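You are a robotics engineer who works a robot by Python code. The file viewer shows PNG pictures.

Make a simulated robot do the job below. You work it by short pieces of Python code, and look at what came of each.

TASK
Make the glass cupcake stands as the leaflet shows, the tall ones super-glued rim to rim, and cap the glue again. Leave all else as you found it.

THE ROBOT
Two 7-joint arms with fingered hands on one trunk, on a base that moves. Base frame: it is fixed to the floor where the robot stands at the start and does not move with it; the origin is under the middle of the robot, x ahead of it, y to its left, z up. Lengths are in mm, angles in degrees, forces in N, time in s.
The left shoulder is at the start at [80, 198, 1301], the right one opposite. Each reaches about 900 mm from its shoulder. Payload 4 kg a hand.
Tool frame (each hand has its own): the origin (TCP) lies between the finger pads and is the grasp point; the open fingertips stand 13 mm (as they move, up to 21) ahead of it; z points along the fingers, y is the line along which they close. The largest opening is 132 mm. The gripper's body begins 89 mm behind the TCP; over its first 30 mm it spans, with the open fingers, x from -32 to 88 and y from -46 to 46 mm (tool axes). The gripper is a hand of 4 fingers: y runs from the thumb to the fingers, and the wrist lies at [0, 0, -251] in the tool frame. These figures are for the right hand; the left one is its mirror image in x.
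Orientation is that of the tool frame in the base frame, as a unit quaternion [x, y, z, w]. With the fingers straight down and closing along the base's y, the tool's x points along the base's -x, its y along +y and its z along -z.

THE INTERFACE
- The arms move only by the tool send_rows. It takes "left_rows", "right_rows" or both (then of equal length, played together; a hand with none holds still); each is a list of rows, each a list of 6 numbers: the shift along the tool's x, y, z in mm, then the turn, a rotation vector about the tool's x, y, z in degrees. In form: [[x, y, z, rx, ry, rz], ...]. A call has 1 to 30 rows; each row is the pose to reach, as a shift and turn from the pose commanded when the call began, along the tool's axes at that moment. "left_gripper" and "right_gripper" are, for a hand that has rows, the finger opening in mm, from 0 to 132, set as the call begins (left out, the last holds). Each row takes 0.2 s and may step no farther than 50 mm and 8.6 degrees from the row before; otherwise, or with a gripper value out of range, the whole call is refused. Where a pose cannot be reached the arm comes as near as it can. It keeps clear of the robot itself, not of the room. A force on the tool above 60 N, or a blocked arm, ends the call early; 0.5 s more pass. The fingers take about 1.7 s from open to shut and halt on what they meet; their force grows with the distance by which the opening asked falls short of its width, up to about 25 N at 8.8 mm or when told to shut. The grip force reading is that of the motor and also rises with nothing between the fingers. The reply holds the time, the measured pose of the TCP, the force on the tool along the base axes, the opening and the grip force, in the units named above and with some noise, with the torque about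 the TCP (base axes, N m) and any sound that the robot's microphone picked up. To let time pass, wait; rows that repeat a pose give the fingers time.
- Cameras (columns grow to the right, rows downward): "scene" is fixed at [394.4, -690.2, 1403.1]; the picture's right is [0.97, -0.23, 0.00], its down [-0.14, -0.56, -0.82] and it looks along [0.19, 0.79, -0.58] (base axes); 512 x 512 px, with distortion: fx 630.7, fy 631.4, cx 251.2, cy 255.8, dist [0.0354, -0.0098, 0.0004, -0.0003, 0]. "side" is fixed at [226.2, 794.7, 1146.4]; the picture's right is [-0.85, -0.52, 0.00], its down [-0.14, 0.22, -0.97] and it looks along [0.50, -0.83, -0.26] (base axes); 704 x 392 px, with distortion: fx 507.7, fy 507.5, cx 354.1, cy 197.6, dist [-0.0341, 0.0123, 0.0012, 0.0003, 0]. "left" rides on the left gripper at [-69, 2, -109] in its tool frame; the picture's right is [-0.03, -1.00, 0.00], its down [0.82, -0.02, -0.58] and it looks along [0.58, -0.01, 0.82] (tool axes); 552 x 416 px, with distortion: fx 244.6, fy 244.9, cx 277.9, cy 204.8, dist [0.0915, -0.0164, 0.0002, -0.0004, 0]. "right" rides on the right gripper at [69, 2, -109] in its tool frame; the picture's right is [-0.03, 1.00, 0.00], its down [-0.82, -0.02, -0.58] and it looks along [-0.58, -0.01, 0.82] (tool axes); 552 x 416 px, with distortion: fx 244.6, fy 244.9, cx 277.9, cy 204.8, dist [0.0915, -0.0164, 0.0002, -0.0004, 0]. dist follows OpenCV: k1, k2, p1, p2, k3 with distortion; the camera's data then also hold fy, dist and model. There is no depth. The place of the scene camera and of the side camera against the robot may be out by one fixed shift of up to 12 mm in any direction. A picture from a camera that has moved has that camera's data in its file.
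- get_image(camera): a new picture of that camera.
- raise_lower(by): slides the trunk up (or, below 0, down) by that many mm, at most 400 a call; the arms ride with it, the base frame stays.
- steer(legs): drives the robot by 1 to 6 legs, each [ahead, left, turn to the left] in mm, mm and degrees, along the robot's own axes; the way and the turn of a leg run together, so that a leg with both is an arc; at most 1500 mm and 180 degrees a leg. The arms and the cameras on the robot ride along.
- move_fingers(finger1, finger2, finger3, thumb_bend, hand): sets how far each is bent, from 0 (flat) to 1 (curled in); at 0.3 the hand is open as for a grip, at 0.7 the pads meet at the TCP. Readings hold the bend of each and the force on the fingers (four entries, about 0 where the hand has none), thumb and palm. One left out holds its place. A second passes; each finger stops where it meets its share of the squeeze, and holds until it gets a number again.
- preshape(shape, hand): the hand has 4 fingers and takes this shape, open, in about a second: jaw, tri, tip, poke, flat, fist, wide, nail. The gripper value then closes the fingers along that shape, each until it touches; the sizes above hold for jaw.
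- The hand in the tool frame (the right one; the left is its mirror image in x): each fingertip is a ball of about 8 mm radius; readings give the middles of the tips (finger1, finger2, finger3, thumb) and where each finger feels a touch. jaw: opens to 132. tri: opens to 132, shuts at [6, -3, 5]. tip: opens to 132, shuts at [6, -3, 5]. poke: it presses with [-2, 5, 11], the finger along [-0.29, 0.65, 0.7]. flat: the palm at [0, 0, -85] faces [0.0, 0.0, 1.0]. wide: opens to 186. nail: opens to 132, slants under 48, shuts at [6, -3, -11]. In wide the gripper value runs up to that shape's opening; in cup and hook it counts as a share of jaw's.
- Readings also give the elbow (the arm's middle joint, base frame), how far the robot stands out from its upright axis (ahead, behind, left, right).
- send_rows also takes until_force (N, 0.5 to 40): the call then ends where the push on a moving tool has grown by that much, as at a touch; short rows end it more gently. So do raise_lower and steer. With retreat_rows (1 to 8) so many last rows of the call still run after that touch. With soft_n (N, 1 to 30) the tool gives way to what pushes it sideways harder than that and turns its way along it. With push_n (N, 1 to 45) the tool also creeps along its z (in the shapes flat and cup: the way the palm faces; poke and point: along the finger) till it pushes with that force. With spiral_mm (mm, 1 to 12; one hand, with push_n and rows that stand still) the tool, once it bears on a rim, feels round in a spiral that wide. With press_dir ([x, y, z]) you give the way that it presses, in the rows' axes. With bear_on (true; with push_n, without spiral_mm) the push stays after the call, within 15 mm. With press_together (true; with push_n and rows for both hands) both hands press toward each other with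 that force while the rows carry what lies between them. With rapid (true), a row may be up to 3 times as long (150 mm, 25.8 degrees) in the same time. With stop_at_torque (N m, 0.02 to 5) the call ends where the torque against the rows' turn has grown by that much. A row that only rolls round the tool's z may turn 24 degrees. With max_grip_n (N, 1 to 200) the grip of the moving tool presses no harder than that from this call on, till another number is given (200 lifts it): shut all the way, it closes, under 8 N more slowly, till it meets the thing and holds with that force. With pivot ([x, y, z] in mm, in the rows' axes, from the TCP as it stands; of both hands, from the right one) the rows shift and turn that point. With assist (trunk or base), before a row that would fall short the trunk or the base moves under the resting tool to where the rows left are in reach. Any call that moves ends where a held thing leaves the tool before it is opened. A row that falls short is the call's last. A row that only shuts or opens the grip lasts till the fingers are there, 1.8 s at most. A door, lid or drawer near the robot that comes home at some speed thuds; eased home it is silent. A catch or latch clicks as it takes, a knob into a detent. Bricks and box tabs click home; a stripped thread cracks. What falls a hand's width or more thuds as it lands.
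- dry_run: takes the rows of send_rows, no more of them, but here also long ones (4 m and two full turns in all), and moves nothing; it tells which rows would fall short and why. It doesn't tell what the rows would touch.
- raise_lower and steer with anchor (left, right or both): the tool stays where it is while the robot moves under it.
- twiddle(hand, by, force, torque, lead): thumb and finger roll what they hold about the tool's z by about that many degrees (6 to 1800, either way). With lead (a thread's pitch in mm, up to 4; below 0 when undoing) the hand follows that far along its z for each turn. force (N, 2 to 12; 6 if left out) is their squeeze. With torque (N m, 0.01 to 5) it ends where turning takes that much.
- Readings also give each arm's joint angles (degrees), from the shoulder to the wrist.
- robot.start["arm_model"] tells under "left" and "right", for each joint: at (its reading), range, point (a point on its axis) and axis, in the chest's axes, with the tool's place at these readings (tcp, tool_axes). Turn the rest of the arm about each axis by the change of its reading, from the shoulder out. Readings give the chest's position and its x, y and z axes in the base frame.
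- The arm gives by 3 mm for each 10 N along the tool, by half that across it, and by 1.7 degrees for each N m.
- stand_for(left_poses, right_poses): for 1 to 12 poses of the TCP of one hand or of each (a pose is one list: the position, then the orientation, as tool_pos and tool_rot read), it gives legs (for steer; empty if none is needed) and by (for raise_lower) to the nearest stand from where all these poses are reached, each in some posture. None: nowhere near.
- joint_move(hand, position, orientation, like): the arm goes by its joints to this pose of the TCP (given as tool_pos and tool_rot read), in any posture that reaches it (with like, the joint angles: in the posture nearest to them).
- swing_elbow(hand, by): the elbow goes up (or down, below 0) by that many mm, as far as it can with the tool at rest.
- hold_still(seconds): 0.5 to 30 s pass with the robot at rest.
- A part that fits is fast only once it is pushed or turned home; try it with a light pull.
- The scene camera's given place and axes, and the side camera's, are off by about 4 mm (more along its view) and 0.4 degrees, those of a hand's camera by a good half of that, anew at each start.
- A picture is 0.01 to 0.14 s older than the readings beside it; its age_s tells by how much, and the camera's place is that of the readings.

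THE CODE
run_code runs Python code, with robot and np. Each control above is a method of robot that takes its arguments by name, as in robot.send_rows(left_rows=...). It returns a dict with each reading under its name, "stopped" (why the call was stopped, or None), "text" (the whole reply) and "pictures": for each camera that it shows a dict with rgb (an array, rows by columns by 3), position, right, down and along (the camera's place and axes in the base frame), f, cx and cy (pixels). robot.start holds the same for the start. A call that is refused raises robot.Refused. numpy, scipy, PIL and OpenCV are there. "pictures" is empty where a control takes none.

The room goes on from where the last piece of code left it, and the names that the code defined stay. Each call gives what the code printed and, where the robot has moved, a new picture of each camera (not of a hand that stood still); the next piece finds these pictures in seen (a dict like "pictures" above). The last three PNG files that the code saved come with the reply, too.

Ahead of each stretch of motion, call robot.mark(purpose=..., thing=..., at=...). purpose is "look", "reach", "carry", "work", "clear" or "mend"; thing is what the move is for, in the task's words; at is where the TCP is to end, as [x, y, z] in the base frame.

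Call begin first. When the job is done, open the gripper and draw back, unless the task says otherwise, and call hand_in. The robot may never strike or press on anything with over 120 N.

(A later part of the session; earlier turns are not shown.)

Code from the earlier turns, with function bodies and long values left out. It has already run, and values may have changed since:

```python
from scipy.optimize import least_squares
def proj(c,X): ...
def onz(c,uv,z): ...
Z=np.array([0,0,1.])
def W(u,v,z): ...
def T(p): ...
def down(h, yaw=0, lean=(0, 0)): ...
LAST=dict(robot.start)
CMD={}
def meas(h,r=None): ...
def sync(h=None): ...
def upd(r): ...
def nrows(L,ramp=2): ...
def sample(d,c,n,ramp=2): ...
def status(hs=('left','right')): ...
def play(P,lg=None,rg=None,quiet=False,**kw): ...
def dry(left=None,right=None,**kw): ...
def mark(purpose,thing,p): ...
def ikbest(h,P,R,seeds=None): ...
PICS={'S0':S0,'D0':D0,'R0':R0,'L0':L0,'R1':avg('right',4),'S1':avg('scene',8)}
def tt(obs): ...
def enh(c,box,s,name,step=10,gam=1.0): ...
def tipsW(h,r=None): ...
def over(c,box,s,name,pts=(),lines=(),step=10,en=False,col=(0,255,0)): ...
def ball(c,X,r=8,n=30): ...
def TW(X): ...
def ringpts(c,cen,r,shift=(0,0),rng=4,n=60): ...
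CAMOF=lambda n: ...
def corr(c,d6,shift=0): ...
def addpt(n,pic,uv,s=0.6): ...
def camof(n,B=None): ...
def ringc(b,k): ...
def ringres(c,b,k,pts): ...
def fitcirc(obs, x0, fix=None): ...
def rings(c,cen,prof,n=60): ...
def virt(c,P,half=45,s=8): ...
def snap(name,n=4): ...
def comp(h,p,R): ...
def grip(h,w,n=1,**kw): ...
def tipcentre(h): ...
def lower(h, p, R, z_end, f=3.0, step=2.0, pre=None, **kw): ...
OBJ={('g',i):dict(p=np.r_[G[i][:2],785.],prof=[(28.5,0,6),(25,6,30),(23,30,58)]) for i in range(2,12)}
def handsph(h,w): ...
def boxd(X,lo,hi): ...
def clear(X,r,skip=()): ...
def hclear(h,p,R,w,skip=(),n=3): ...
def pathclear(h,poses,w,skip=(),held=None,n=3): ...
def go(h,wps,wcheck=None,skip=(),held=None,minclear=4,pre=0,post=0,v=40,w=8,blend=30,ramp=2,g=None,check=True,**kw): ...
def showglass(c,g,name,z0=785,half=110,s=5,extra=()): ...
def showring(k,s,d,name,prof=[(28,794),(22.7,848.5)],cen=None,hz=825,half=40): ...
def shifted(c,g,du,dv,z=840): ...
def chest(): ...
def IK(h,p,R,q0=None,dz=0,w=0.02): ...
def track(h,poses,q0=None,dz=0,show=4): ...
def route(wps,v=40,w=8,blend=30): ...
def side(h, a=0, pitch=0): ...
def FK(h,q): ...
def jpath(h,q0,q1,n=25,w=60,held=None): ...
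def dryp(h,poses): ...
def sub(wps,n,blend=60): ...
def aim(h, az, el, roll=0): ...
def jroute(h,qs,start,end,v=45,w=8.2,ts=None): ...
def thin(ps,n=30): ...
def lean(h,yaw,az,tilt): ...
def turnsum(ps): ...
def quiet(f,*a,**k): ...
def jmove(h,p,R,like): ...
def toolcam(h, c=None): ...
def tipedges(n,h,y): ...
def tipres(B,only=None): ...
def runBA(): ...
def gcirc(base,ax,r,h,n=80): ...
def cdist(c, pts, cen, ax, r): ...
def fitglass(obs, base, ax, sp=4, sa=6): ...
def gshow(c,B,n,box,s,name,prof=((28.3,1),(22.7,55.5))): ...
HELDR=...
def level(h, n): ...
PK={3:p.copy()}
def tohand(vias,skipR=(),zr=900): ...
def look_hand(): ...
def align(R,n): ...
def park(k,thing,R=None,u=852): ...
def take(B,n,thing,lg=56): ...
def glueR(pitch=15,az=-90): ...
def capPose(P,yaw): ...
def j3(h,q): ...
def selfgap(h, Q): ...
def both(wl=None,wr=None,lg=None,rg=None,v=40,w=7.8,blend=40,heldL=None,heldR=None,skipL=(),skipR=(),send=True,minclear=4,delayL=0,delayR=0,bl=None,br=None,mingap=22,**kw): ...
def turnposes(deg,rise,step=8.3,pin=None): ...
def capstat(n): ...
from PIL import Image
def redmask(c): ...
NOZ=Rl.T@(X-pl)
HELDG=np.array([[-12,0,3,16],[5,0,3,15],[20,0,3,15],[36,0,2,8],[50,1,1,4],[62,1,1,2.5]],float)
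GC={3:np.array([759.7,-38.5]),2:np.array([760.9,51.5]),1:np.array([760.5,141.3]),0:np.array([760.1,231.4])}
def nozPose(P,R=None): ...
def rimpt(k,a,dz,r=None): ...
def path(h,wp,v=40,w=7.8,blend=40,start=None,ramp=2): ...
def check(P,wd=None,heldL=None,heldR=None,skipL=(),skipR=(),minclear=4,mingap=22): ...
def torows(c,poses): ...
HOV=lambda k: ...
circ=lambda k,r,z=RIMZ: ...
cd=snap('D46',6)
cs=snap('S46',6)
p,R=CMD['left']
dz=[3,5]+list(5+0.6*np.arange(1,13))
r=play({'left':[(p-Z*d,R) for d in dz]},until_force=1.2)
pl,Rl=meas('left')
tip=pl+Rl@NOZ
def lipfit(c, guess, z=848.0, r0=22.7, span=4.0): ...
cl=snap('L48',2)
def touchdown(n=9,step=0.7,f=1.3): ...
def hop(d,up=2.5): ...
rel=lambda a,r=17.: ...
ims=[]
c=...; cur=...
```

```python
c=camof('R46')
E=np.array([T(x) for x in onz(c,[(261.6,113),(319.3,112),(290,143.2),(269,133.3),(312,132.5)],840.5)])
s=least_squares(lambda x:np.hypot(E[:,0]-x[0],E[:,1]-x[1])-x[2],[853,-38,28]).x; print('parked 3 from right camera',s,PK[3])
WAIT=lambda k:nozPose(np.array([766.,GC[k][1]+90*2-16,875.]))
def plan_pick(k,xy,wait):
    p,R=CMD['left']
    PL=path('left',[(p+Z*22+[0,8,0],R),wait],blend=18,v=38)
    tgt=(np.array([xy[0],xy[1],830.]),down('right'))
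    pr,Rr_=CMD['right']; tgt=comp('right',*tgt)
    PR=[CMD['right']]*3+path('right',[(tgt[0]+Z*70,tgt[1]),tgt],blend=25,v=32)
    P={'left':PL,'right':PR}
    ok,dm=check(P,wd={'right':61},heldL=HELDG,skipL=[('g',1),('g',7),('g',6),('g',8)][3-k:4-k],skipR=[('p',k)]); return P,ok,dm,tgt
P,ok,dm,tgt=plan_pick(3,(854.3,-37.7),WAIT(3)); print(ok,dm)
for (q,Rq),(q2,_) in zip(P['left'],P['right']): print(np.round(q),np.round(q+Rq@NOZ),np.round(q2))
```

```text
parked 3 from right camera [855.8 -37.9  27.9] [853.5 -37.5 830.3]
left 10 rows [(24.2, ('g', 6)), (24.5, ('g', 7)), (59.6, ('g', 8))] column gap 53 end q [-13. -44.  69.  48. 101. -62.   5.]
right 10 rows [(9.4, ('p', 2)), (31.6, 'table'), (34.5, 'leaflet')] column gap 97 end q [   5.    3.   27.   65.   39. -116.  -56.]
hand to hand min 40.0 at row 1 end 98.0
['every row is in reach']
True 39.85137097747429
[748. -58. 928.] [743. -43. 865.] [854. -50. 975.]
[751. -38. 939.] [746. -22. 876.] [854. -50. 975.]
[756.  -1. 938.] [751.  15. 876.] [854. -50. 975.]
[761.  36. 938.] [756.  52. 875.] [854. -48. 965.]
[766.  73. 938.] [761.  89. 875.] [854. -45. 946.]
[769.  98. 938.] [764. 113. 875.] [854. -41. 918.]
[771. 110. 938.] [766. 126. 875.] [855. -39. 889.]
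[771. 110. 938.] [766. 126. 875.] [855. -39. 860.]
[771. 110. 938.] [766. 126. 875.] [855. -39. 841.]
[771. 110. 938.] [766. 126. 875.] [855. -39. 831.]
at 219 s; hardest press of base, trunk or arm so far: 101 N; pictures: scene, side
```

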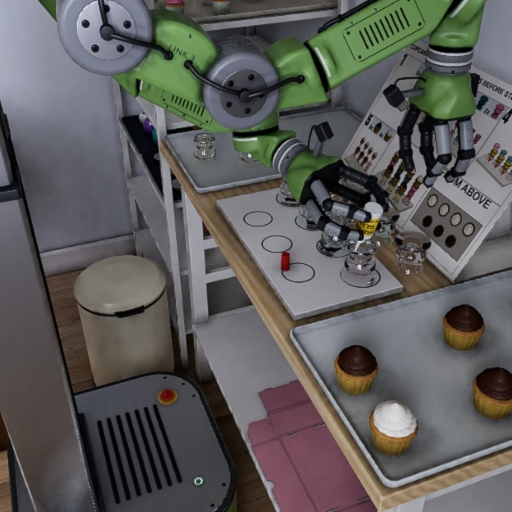

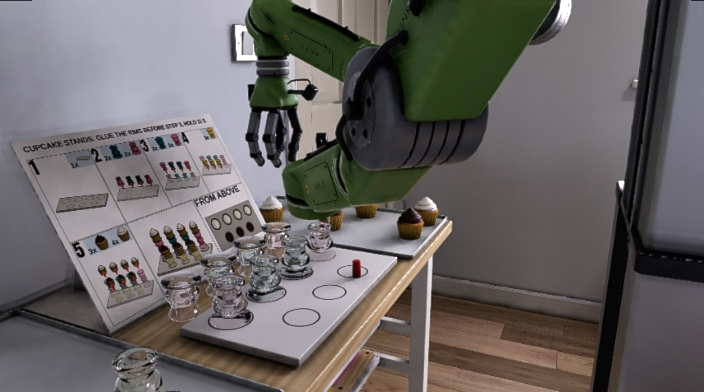

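```python
p,R=CMD['left']
PL=path('left',[(p+Z*22+[0,8,0],R),WAIT(3)],blend=18,v=38)
mark('clear','glue',WAIT(3)[0])
play({'left':PL})
tgt=(np.array([855.,-38.2,830.6]),down('right'))
mark('reach','pink glass',tgt[0])
upd(robot.preshape(shape='jaw',hand='right'))
PR=path('right',[(tgt[0]+Z*80,tgt[1]),tgt],blend=25,v=26)
print(len(PR),[np.round(q[2]) for q,_ in PR])
play({'right':PR},rg=61)
grip('right',4,n=3,max_grip_n=14); print(tipcentre('right'))
cr=snap('R50',2); cl=snap('L50',2)
```

```text
t 220.8 stopped: None []
  left pos [770.  110.6 938.4] err [-1.   0.3  0.6] rot err 0.31 F [ 1.3 -0.3 -1.4] w 27.0 gf 3.6 ff [2.0, 1.8, 1.6, 0.1, 2.0, 0.0] 
     q [-12.6, -43.7, 66.9, 49.0, 101.2, -62.3, 5.5] elbow [ 406.1  395.6 1133. ]
8 [np.float64(967.0), np.float64(951.0), np.float64(927.0), np.float64(903.0), np.float64(879.0), np.float64(855.0), np.float64(839.0), np.float64(831.0)]
t 223.9 stopped: None []
  right pos [854.4 -37.2 829.7] err [-0.6  1.  -0.9] rot err 0.23 F [-0.4  0.8  0.3] w 60.7 gf 0.1 ff [0.0, 0.0, 0.0, 0.0, 0.0, 0.2] 
     q [4.8, 3.2, 26.5, 65.0, 38.6, -116.2, -55.6] elbow [ 546.8  -14.4 1096.5]
t 226.0 stopped: None []
  right pos [854.8 -37.4 830. ] err [-0.2  0.8 -0.6] rot err 0.23 F [-0.3  0.3 -0.2] w 34.1 gf 9.3 ff [9.1, 9.2, 10.4, 0.0, 7.3, 0.0] 
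     q [4.8, 3.2, 26.4, 65.0, 38.5, -115.9, -55.7] elbow [ 547.1  -12.6 1096.5]
   tips [[17.8, 22.2, 4.4], [-18.3, 20.2, 4.8], [-18.9, -20.5, 3.4], [18.6, -25.2, 3.5]]
[ 1.8 -1.2 28.8]
at 226 s; hardest press of base, trunk or arm so far: 101 N; pictures: scene, right, left, side
```

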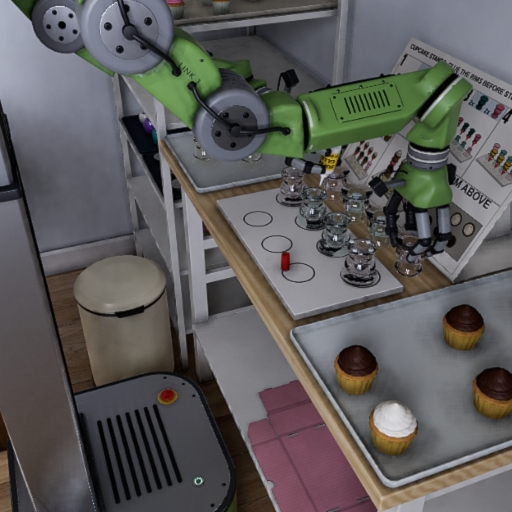

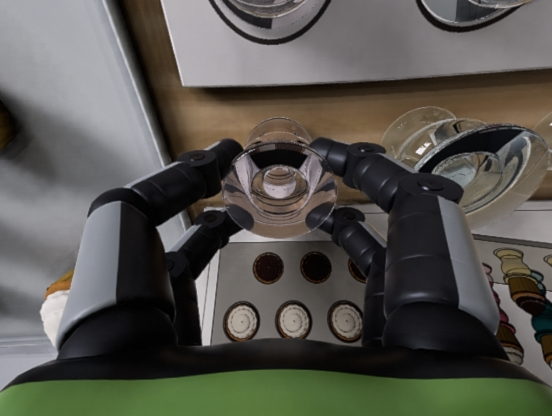

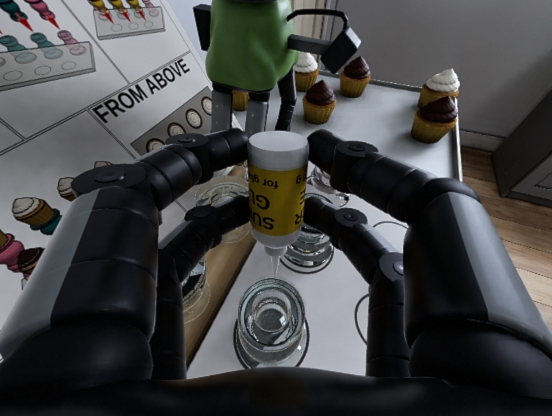

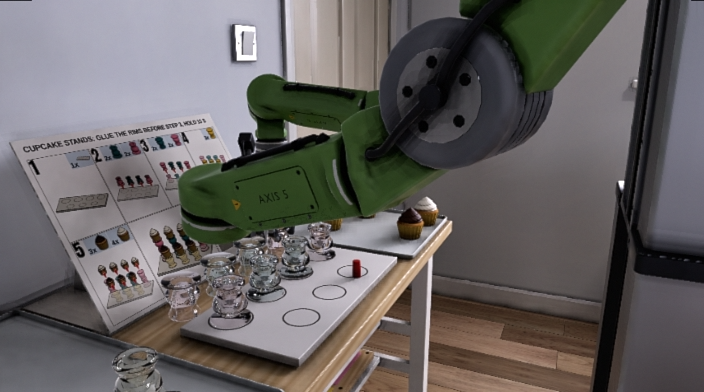

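```python
def tostack(k,xy,z=909.):
    p,R=CMD['right']; tgt=comp('right',np.array([xy[0],xy[1],z]),down('right'))
    PR=path('right',[(np.array([p[0]-4,p[1],z+8]),R),(tgt[0]+[22,0,7],tgt[1]),tgt],blend=22,v=30)
    P={'right':PR}; ok,dm=check(P,heldL=HELDG,heldR=HELDR,skipR=[('p',k)]); return P,ok,dm,tgt
P,ok,dm,tgt=tostack(3,(761.5,-38.0)); print(ok,dm,[np.round(q) for q,_ in P['right']])
assert ok and dm>10
mark('carry','pink glass',tgt[0]-Z*10)
play(P); del OBJ[('p',3)]
cr=snap('R51',3); cl=snap('L51',3); cs=snap('S51',4); cd=snap('D51',4)
print(tipcentre('right'))
over(cr,(205,70,355,250),6,'a.png',en=0.8)
Image.fromarray(np.hstack([over(cs,(330,195,395,295),9,None,en=0.8),over(cd,(290,175,355,275),9,None,en=0.8)])).save('b.png')
over(cl,(290,90,390,230),7,'c.png',en=0.8)
```

```text
right 8 rows [(-0.0, 'table'), (4.6, ('g', 1)), (20.6, ('p', 2))] column gap 45 end q [   7.  -22.   47.   84.   54. -140.  -42.]
hand to hand min 67.0 at row 6 end 67.0
['every row is in reach']
False 66.74783600538878 [array([855., -38., 840.]), array([854., -38., 859.]), array([852., -38., 887.]), array([844., -38., 913.]), array([817., -39., 917.]), array([789., -39., 916.]), array([771., -39., 912.]), array([762., -39., 910.])]
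Traceback (most recent call last):
  File "code102", line 6, in <module>
    assert ok and dm>10
           ^^^^^^^^^^^^
AssertionError
at 226 s; hardest press of base, trunk or arm so far: 101 N; pictures: scene, side
```

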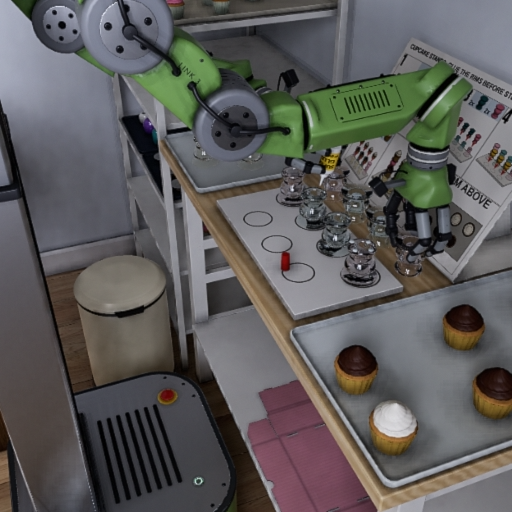

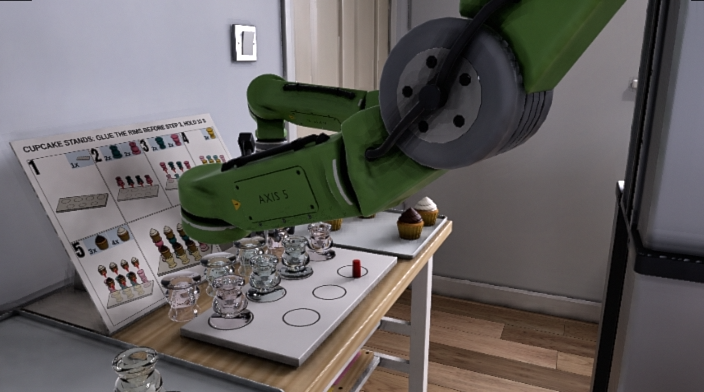

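```python
def tostack(k,xy,z=909.):
    p,R=CMD['right']; tgt=comp('right',np.array([xy[0],xy[1],z]),down('right'))
    PR=path('right',[(np.array([p[0]-4,p[1],z+8]),R),(tgt[0]+[22,0,7],tgt[1]),tgt],blend=22,v=30)
    P={'right':PR}; ok,dm=check(P,heldL=HELDG,heldR=HELDR,skipR=[('p',k),'table'],minclear=2); return P,ok,dm,tgt
P,ok,dm,tgt=tostack(3,(761.5,-38.0))
assert ok and dm>10
mark('carry','pink glass',tgt[0]-Z*10)
play(P); del OBJ[('p',3)]
cr=snap('R51',3); cl=snap('L51',3); cs=snap('S51',4); cd=snap('D51',4)
print(tipcentre('right'))
over(cr,(205,70,355,250),6,'a.png',en=0.8)
Image.fromarray(np.hstack([over(cs,(330,195,395,295),9,None,en=0.8),over(cd,(290,175,355,275),9,None,en=0.8)])).save('b.png')
over(cl,(290,90,390,230),7,'c.png',en=0.8)
```

```text
right 8 rows [(4.6, ('g', 1)), (20.6, ('p', 2)), (23.6, 'leaflet')] column gap 45 end q [   7.  -22.   47.   84.   54. -140.  -42.]
hand to hand min 67.0 at row 6 end 67.0
['every row is in reach']
t 228.1 stopped: None []
  right pos [762.  -37.8 909. ] err [ 0.4  1.  -0.6] rot err 0.47 F [ 0.6  0.7 -1.9] w 32.9 gf 13.9 ff [14.2, 13.5, 14.5, 0.0, 11.1, 0.0] 
     q [6.1, -23.0, 47.8, 83.9, 53.2, -139.2, -42.4] elbow [ 459.6   -6.  1095. ]
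[ 1.5 -2.2 28. ]
at 228 s; hardest press of base, trunk or arm so far: 101 N; pictures: scene, right, side, a.png, b.png, c.png
```

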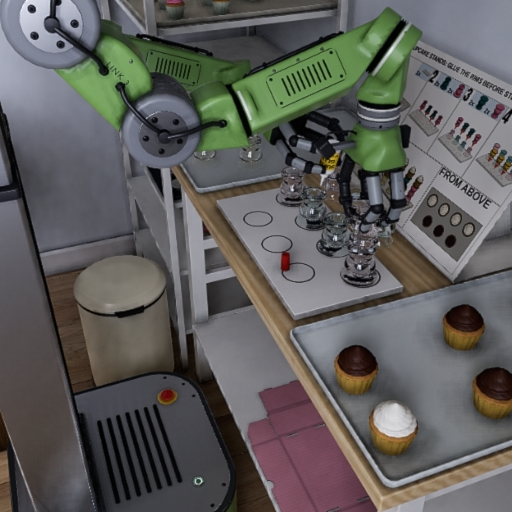

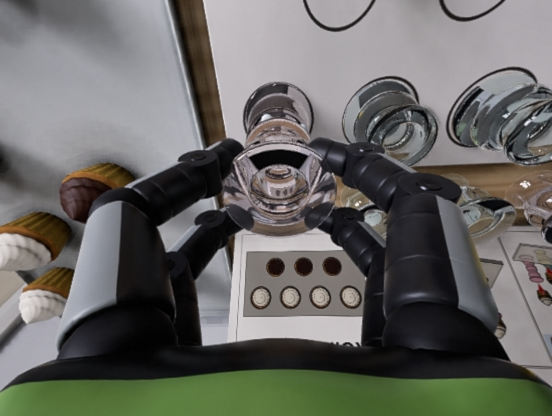

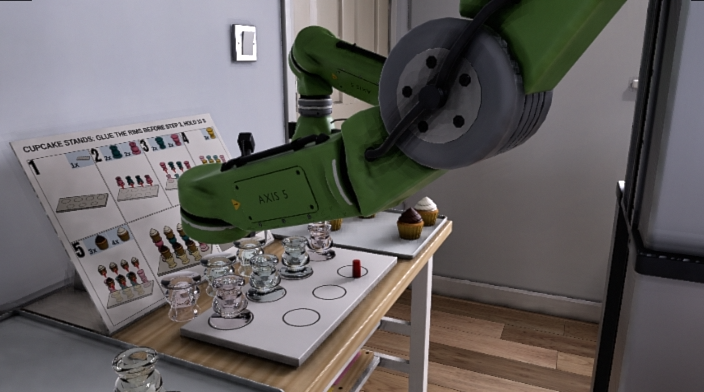

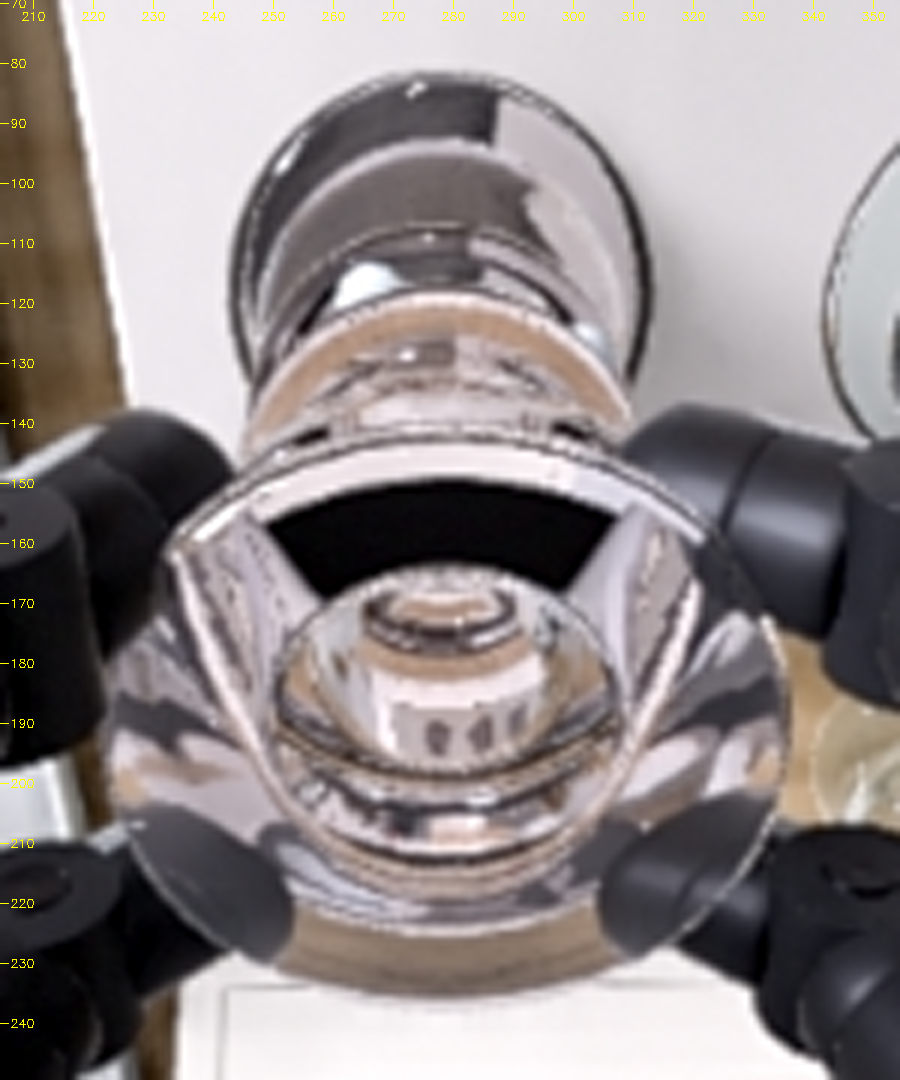

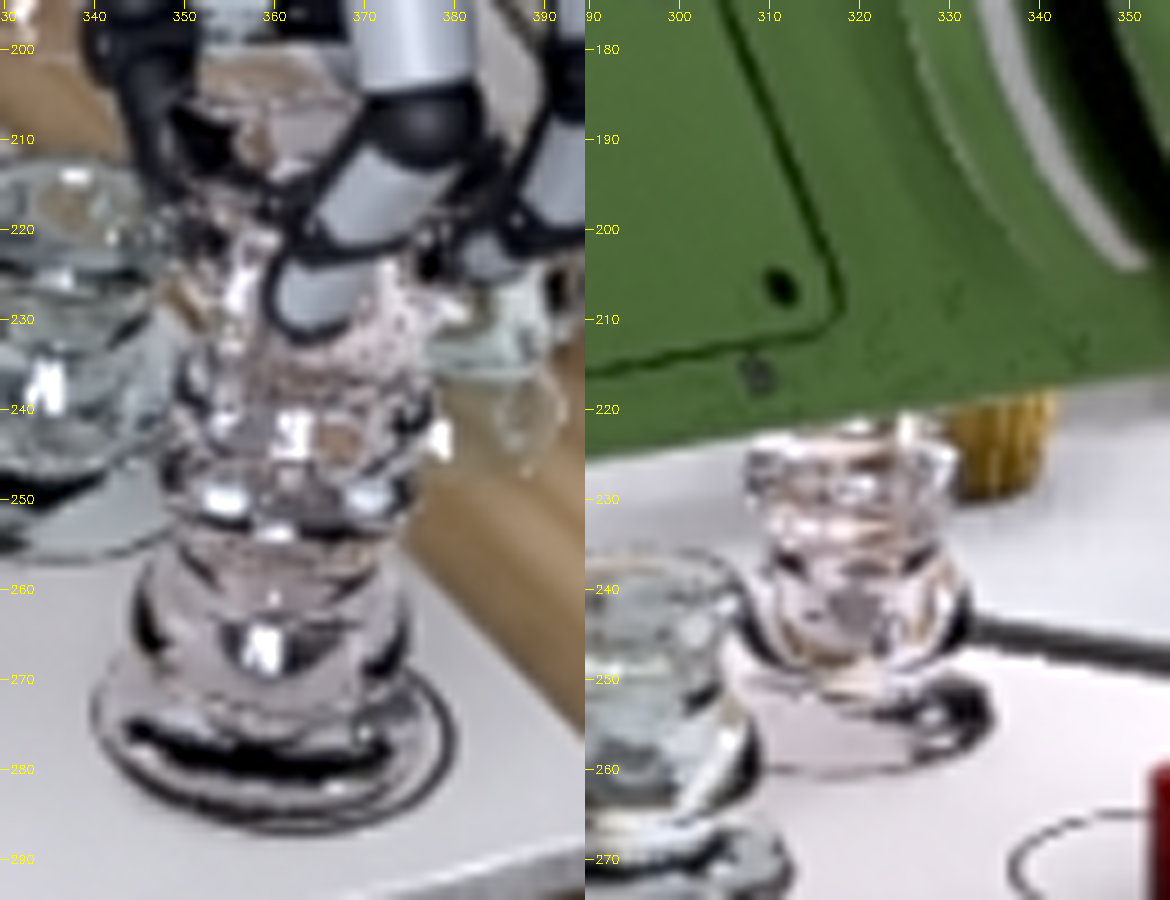

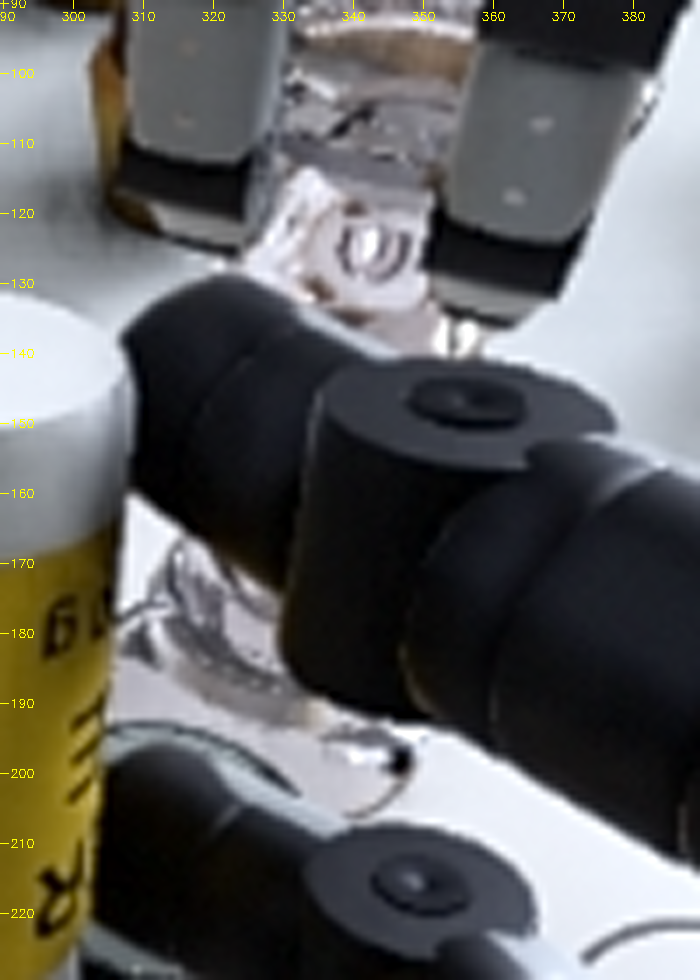

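```python
from scipy.ndimage import map_coordinates
def circ3(cen,n,r,angs):
    n=n/np.linalg.norm(n); e1=np.array([1.,0,0])-n*n[0]; e1/=np.linalg.norm(e1); e2=np.cross(n,e1); a=np.radians(angs)
    return cen+r*(np.outer(np.cos(a),e1)+np.outer(np.sin(a),e2))
def updraw(c,B,n):  # B: centre of the upper glass's foot face (top), n up
    A=np.arange(0,360,4)
    return [proj(c,TW(circ3(B-n*1.5,n,28.3,A))),proj(c,TW(circ3(B-n*55.3,n,22.7,np.arange(100,260,4))))]
def lowdraw(c,g):
    A=np.arange(90,270,4)
    return [proj(c,TW(circ3(np.array([g[0],g[1],793+h]),Z,r,A))) for r,h in((28.3,1.5),(25,21),(22.7,55.3))]
c0=camof('R50'); c1=camof('R51')
p0,R0=PICS['R50']['tool']['right']; p1,R1=PICS['R51']['tool']['right']
B0=np.array([p0[0]-1.5,p0[1]-1.0,841.5]); B1=np.array([p1[0]-1.5,p1[1]-1.5,p1[2]+11.5])
Image.fromarray(np.hstack([over(c0,(215,70,345,250),6,None,en=0.8,lines=updraw(c0,B0,Z)),over(c1,(215,70,345,250),6,None,en=0.8,lines=updraw(c1,B1,Z)+lowdraw(c1,(759.7,-39.3)))])).save('a.png')
print(p0,p1,B0,B1)
```

```text
[854.8 -37.4 830. ] [762.  -37.8 909. ] [853.3 -38.4 841.5] [760.5 -39.3 920.5]
at 228 s; hardest press of base, trunk or arm so far: 101 N; pictures: a.png
```

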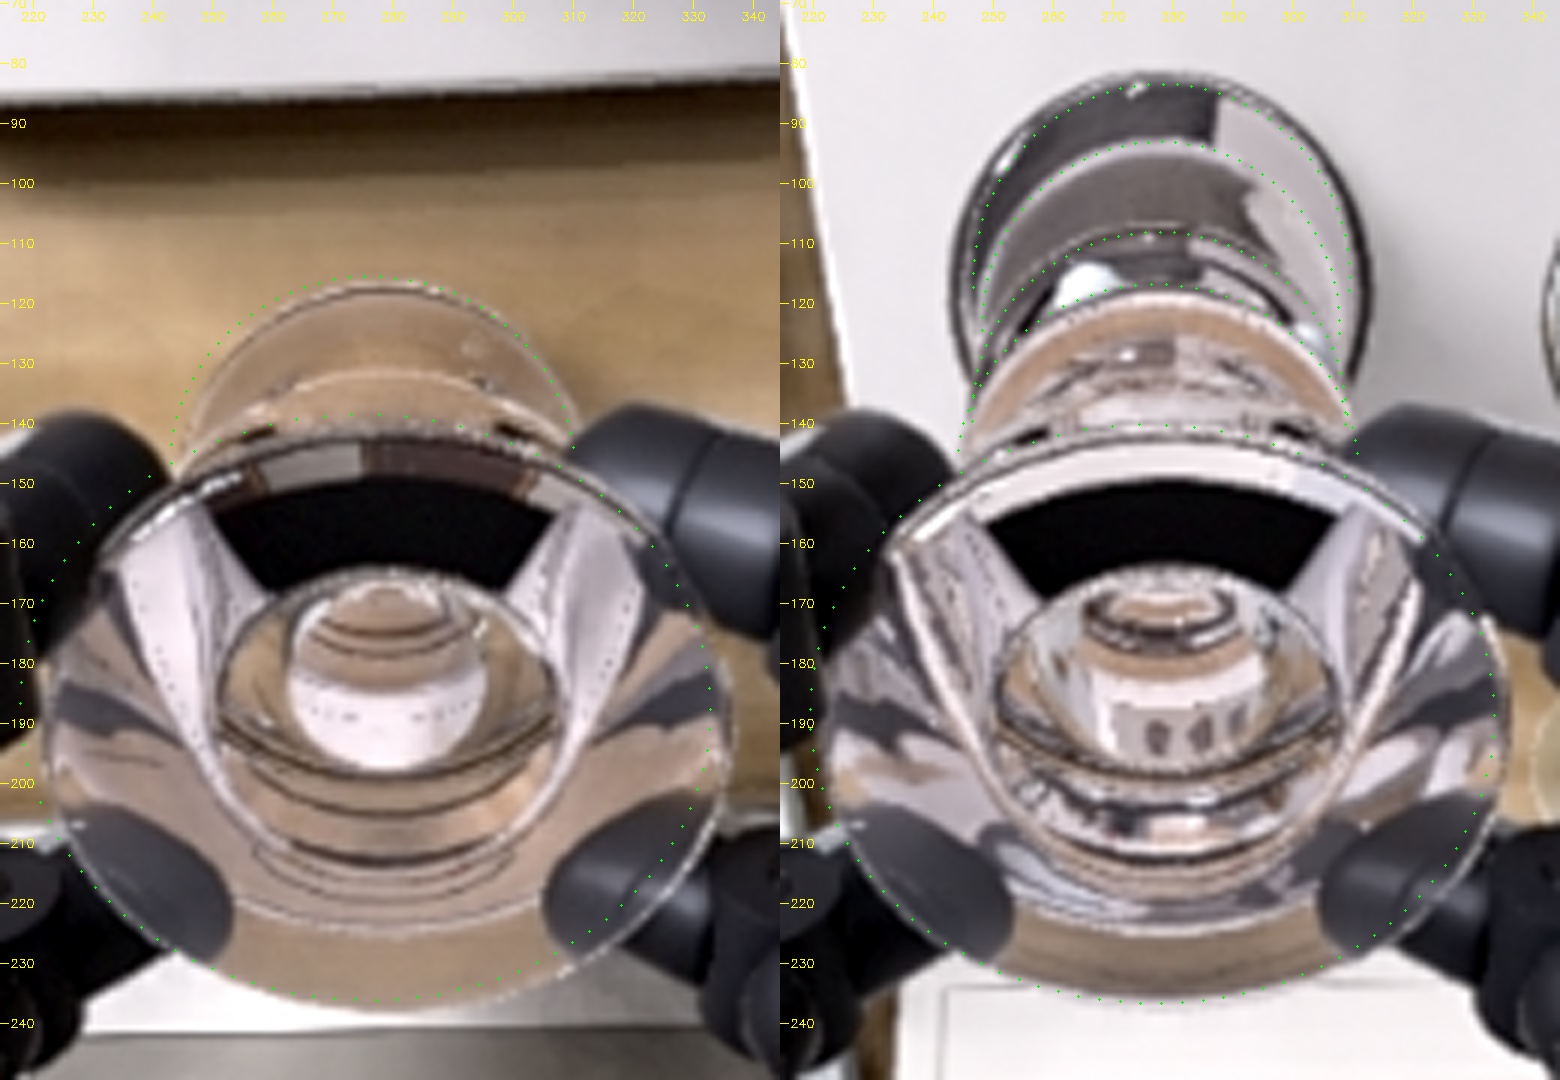

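```python
def seat(d,fast=4.0,n=10):
    p,R=CMD['right']; d=np.r_[d,0.]
    poses=[(p+d*0.6-Z*fast*0.45,R),(p+d-Z*fast,R)]+[(p+d-Z*(fast+1.0*(i+1)),R) for i in range(n)]
    r=play({'right':poses},until_force=2.5); return r
def presshold(f=6,secs=17):
    r=upd(robot.send_rows(right_rows=[[0.]*6]*5,push_n=f,bear_on=True)); sync('right'); status(('right',))
    print([l for l in r['text'].split('\n') if 'push' in l or 'mean' in l or 'bear' in l])
    r=upd(robot.hold_still(seconds=secs)); status(('right',)); print([l for l in r['text'].split('\n') if 'push' in l or 'mean' in l or 'bear' in l or 'heard' in l])
mark('work','pink glass on the glued rim',CMD['right'][0]+[-2.3,-0.5,-9])
r=seat((-2.3,-0.5)); assert r['stopped']
presshold()
cr=snap('R52',3); cl=snap('L52',3); cs=snap('S52',4); cd=snap('D52',4)
p1,R1=meas('right'); B1=np.array([p1[0]-0.3,p1[1]-0.8,p1[2]+10])
over(cr,(215,70,345,250),6,'a.png',en=0.8)
Image.fromarray(np.hstack([over(cs,(330,195,395,295),9,None,en=0.8),over(cd,(290,175,355,275),9,None,en=0.8)])).save('b.png')
```

```text
t 229.9 stopped: stopped in row 7 (right hand): the force on the tool changed by as much as was asked; the commanded pose now lies on the row's line, as far along as the tool got []
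  right pos [760.  -38.6 902.3] err [0. 0. 0.] rot err 0.00 F [ 0.4  0.  -2.4] w 32.9 gf 14.4 ff [14.6, 14.3, 15.1, 0.0, 11.4, 0.0] 
     q [6.3, -23.0, 46.7, 84.2, 52.2, -137.9, -43.6] elbow [ 457.8   -5.7 1096.2]
t 231.4 stopped: None []
  right pos [760.3 -38.4 901.8] err [0. 0. 0.] rot err 0.00 F [-1.6 -0.4  5.8] w 33.1 gf 14.2 ff [15.8, 14.6, 16.4, 0.0, 11.4, 0.0] 
     q [6.4, -22.8, 46.4, 84.2, 51.9, -137.4, -44.0] elbow [ 457.8   -5.7 1096.2]
['left_mean force: [0.06, 0.18, -0.32]', 'right_mean force: [-0.86, -0.17, 4.17]']
t 248.4 stopped: None []
  right pos [760.1 -39.4 902.2] err [-0.1 -1.   0.4] rot err 0.36 F [ 0.5 -0.6  4.4] w 33.7 gf 13.9 ff [16.1, 15.4, 17.7, 0.0, 13.6, 0.0] 
     q [6.4, -22.8, 46.3, 84.4, 51.8, -137.2, -44.1] elbow [ 457.8   -5.7 1096.2]
['left_mean force: [0.05, 0.03, -0.34]', 'right_mean force: [-0.52, -0.24, 4.52]']
at 248 s; hardest press of base, trunk or arm so far: 101 N; pictures: scene, right, side, a.png, b.png
```

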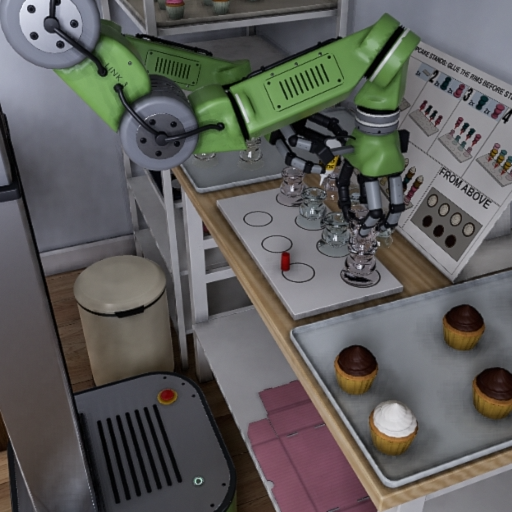

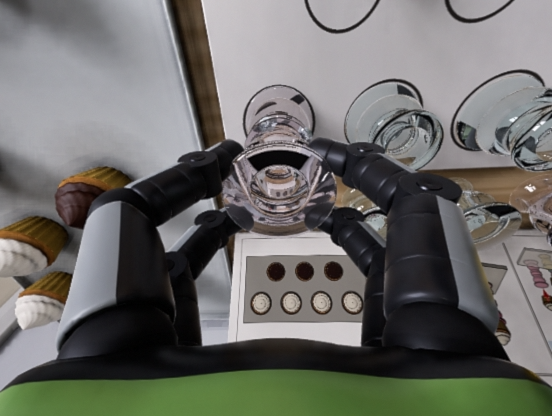

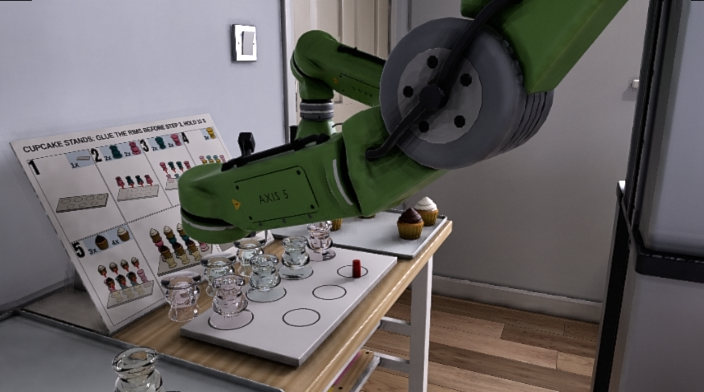

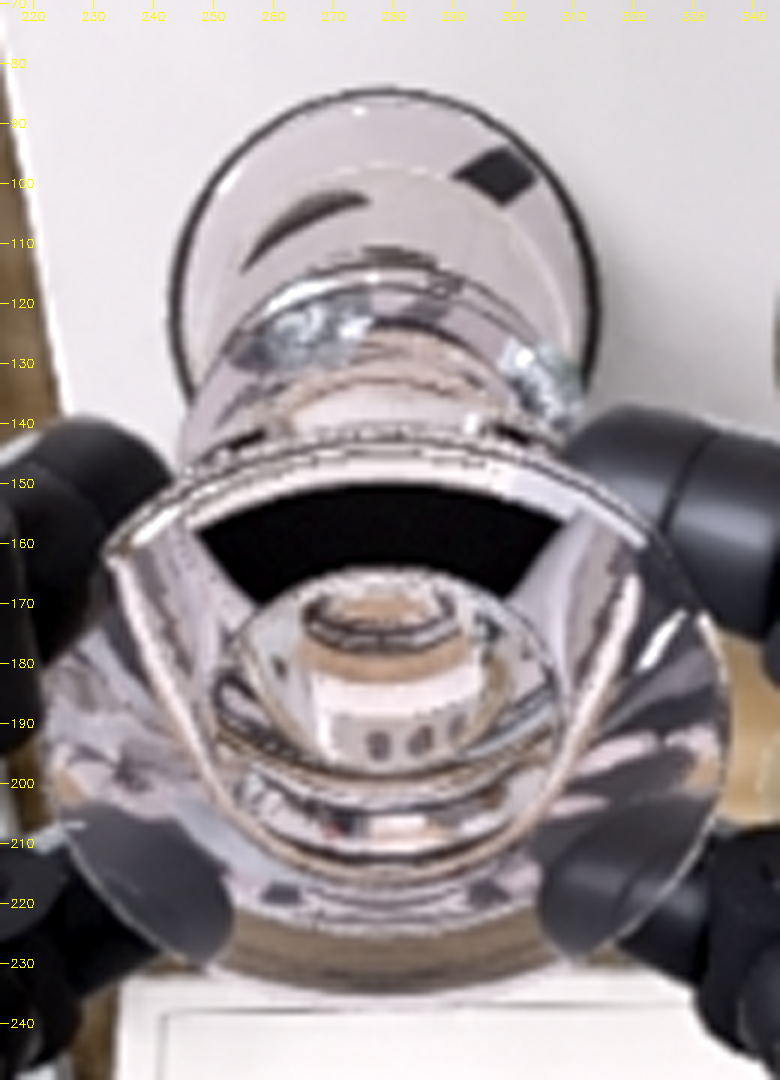

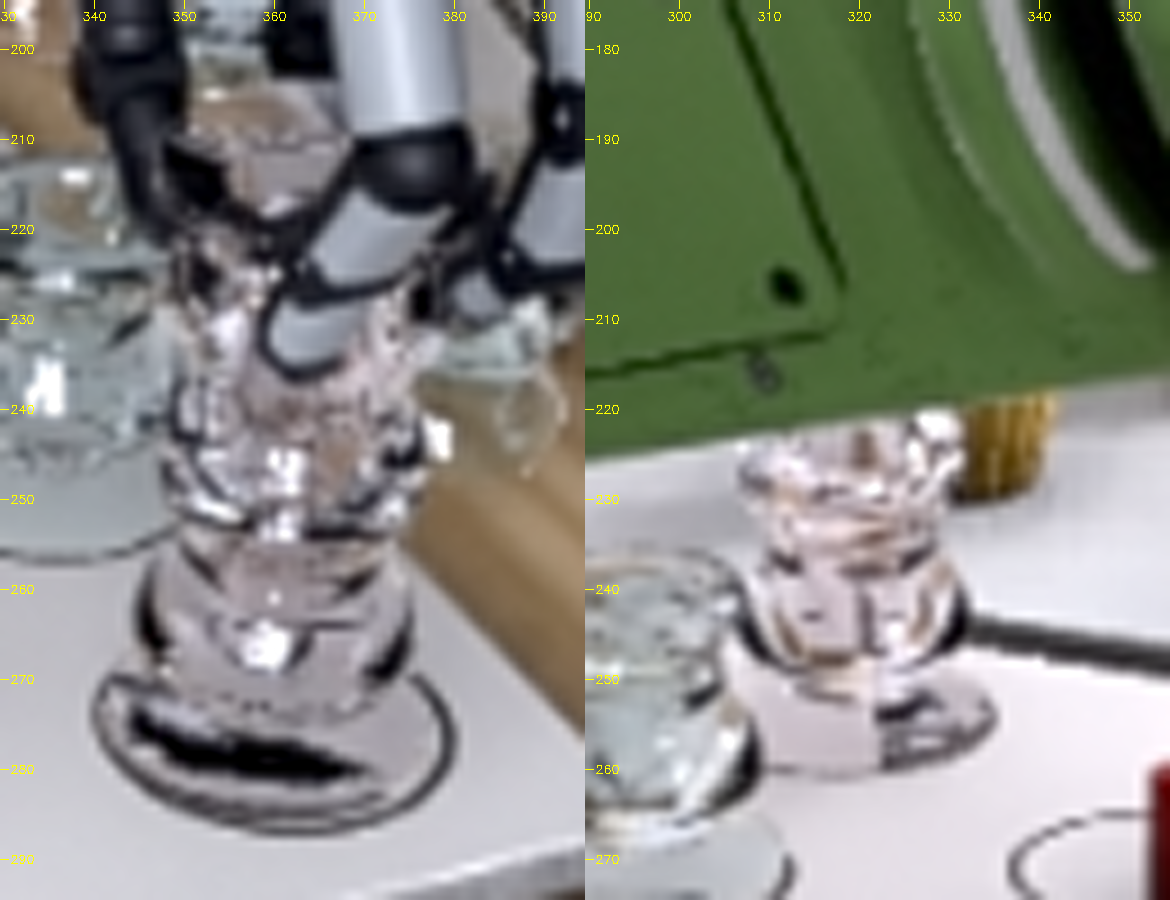

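```python
def pulltest():
    p,R=CMD['right']
    r=play({'right':[(p+Z*2.2,R),(p+Z*4.5,R)]+[(p+Z*4.5,R)]*4})
    print([l for l in r['text'].split('\n') if 'mean' in l or 'heard' in l]); return r
mark('work','light pull on the glued pink stand',CMD['right'][0]+Z*4.5)
pulltest()
cr=snap('R53',3); cs=snap('S53',4); cd=snap('D53',4)
Image.fromarray(np.hstack([over(camof('R52'),(225,70,335,180),6,None,en=0.8),over(cr,(225,70,335,180),6,None,en=0.8)])).save('a.png')
Image.fromarray(np.hstack([over(camof('D52'),(295,210,345,270),8,None,en=0.8),over(cd,(295,210,345,270),8,None,en=0.8),over(camof('S52'),(335,230,385,290),8,None,en=0.8),over(cs,(335,230,385,290),8,None,en=0.8)])).save('b.png')
```

```text
t 250.1 stopped: None []
  right pos [759.4 -38.6 904.1] err [-0.8 -0.2 -2.2] rot err 0.16 F [-0.1 -0.1 -2.8] w 33.6 gf 13.9 ff [15.6, 15.4, 16.7, 0.0, 13.0, 0.1] 
     q [6.2, -23.2, 47.1, 84.2, 52.4, -138.1, -43.3] elbow [ 455.7   -7.4 1093. ]
['left_mean force: [-0.01, 0.35, -0.14]', 'right_mean force: [0.12, -0.05, -3.18]']
at 250 s; hardest press of base, trunk or arm so far: 101 N; pictures: scene, side, a.png, b.png
```

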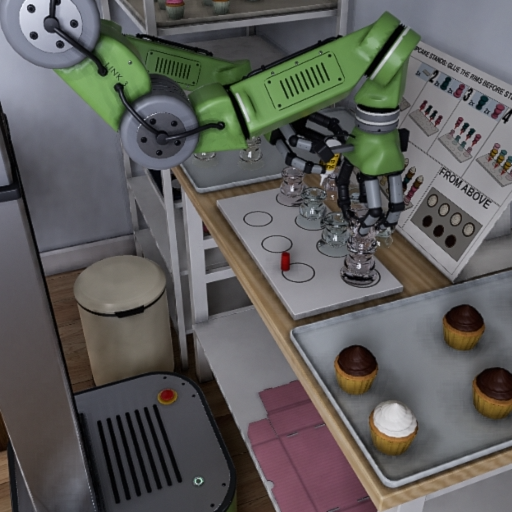

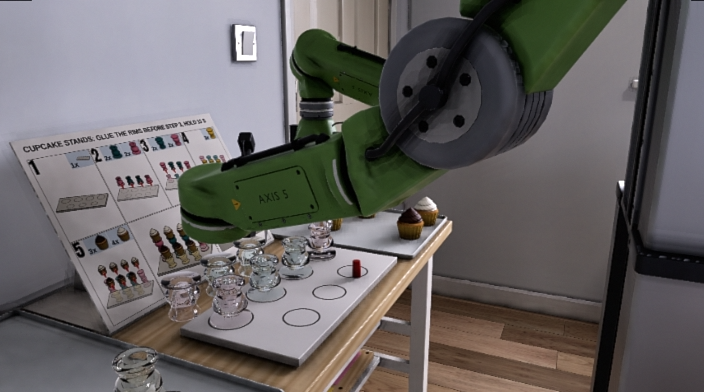

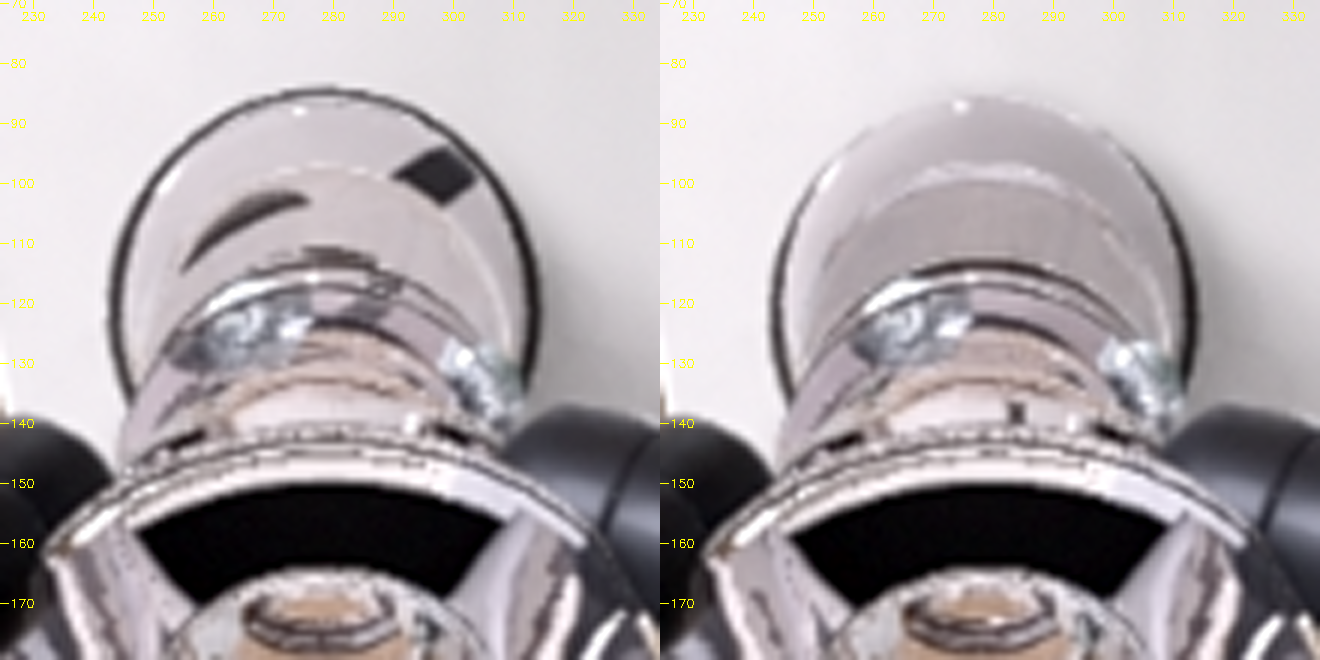

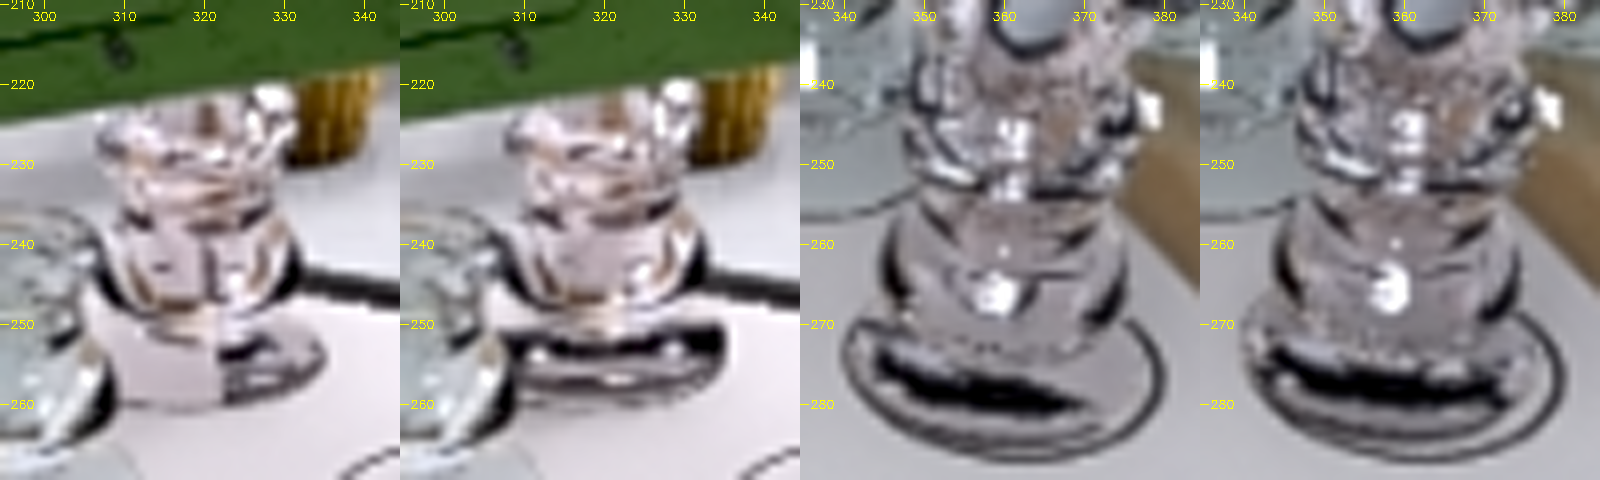

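```python
def setdown(d):
    p,R=CMD['right']; d=np.r_[d,0.]
    poses=[(p+d*0.5,R),(p+d-Z*0.3,R)]+[(p+d-Z*(0.3+0.9*(i+1)),R) for i in range(7)]
    return play({'right':poses},until_force=2.8)
mark('carry','pink stand',CMD['right'][0]+[2.2,0,-3])
r=setdown((2.2,0.2)); assert r['stopped']
mark('clear','pink stand',CMD['right'][0])
grip('right',61,n=2)
cr=snap('R54',3); cs=snap('S54',4); cd=snap('D54',4)
over(cr,(215,70,345,250),6,'a.png',en=0.8)
RIMZ=854.4
TALL=[(28.5,0,6),(25,6,116),(28.5,113,122)]
KEY={3:('g',1),2:('g',7),1:('g',6),0:('g',8)}
for k in KEY: OBJ[KEY[k]]['prof']=[(28.5,0,6),(25,6,30),(23,30,61)]
OBJ[KEY[3]]['prof']=TALL; OBJ[KEY[3]]['p']=np.array([761.4,-38.4,793])
def plan_next(k):
    p,R=CMD['right']
    PR=path('right',[(p+Z*42,R),HOV(k)],blend=14,v=32)
    e=nozPose(rimpt(k,225,5,17)+[0,-0.5,1.0]); pl,Rl=CMD['left']
    PL=[CMD['left']]*4+path('left',[(e[0]+[0,12,14],e[1]),e],blend=20,v=25)
    P={'left':PL,'right':PR}; ok,dm=check(P,heldL=HELDG,skipL=[KEY[k]],minclear=2); return P,ok,dm,e
P,ok,dm,e=plan_next(2); print(ok,dm)
for (q,Rq),(q2,_) in zip(P['left'],P['right']): print(np.round(q),np.round(q+Rq@NOZ),np.round(q2))
print([hclear('left',*nozPose(rimpt(2,a,0,17)),27,skip=[KEY[2]])[0] for a in (225,315,45,135)],[pathclear('left',[nozPose(rimpt(2,a,0,17))],27,[KEY[2]],HELDG)[0] for a in (225,315)])
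```

```text
t 251.8 stopped: stopped in row 6 (right hand): the force on the tool changed by as much as was asked; the commanded pose now lies on the row's line, as far along as the tool got []
  right pos [762.1 -38.8 903.2] err [0. 0. 0.] rot err 0.00 F [-0.1 -0.4 -0.2] w 33.0 gf 14.1 ff [15.2, 16.0, 15.3, 0.0, 13.1, 0.1] 
     q [6.3, -22.7, 46.8, 83.8, 52.1, -137.7, -43.7] elbow [ 458.8   -5.  1093.8]
t 253.7 stopped: None []
  right pos [762.2 -38.7 902.9] err [ 0.1  0.1 -0.3] rot err 0.11 F [ 0.2 -0.6  0.9] w 61.3 gf 0.1 ff [0.1, 0.1, 0.1, 0.0, 0.0, 0.0] 
     q [6.3, -22.7, 46.7, 83.8, 52.0, -137.6, -43.7] elbow [ 462.    -3.2 1095.7]
   tips [[18.1, 38.9, 4.8], [-18.3, 37.9, 5.1], [-17.1, -38.1, 4.9], [17.9, -38.7, 5.3]]
left 10 rows [(17.6, ('g', 1)), (21.2, ('g', 6)), (56.8, ('g', 8))] column gap 53 end q [-31. -37.  62.  46. 100. -41.  -0.]
right 10 rows [(5.0, ('g', 1)), (53.3, ('g', 7)), (81.4, ('p', 2))] column gap 40 end q [  -5.   -6.   57.   62.   60. -147.  -25.]
hand to hand min 20.0 at row 5 end 37.0
['every row is in reach']
True 20.13404443901961
[771. 110. 938.] [766. 126. 875.] [762. -39. 912.]
[771. 110. 938.] [766. 126. 875.] [762. -39. 930.]
[771. 110. 938.] [766. 126. 875.] [774. -29. 949.]
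[771. 110. 938.] [766. 126. 875.] [794. -11. 956.]
[769. 103. 938.] [764. 118. 875.] [813.   6. 962.]
[766.  88. 938.] [761. 103. 875.] [833.  23. 969.]
[760.  65. 937.] [756.  80. 875.] [846.  35. 973.]
[755.  42. 936.] [751.  57. 873.] [853.  41. 975.]
[754.  29. 929.] [749.  44. 866.] [853.  41. 975.]
[754.  24. 923.] [749.  39. 860.] [853.  41. 975.]
[(21.0, ('g', 1)), (16.7, ('g', 1)), (36.7, ('g', 1)), (40.4, ('g', 1))] [(15.6, ('g', 1)), (16.7, ('g', 1))]
at 254 s; hardest press of base, trunk or arm so far: 101 N; pictures: scene, right, side, a.png
```

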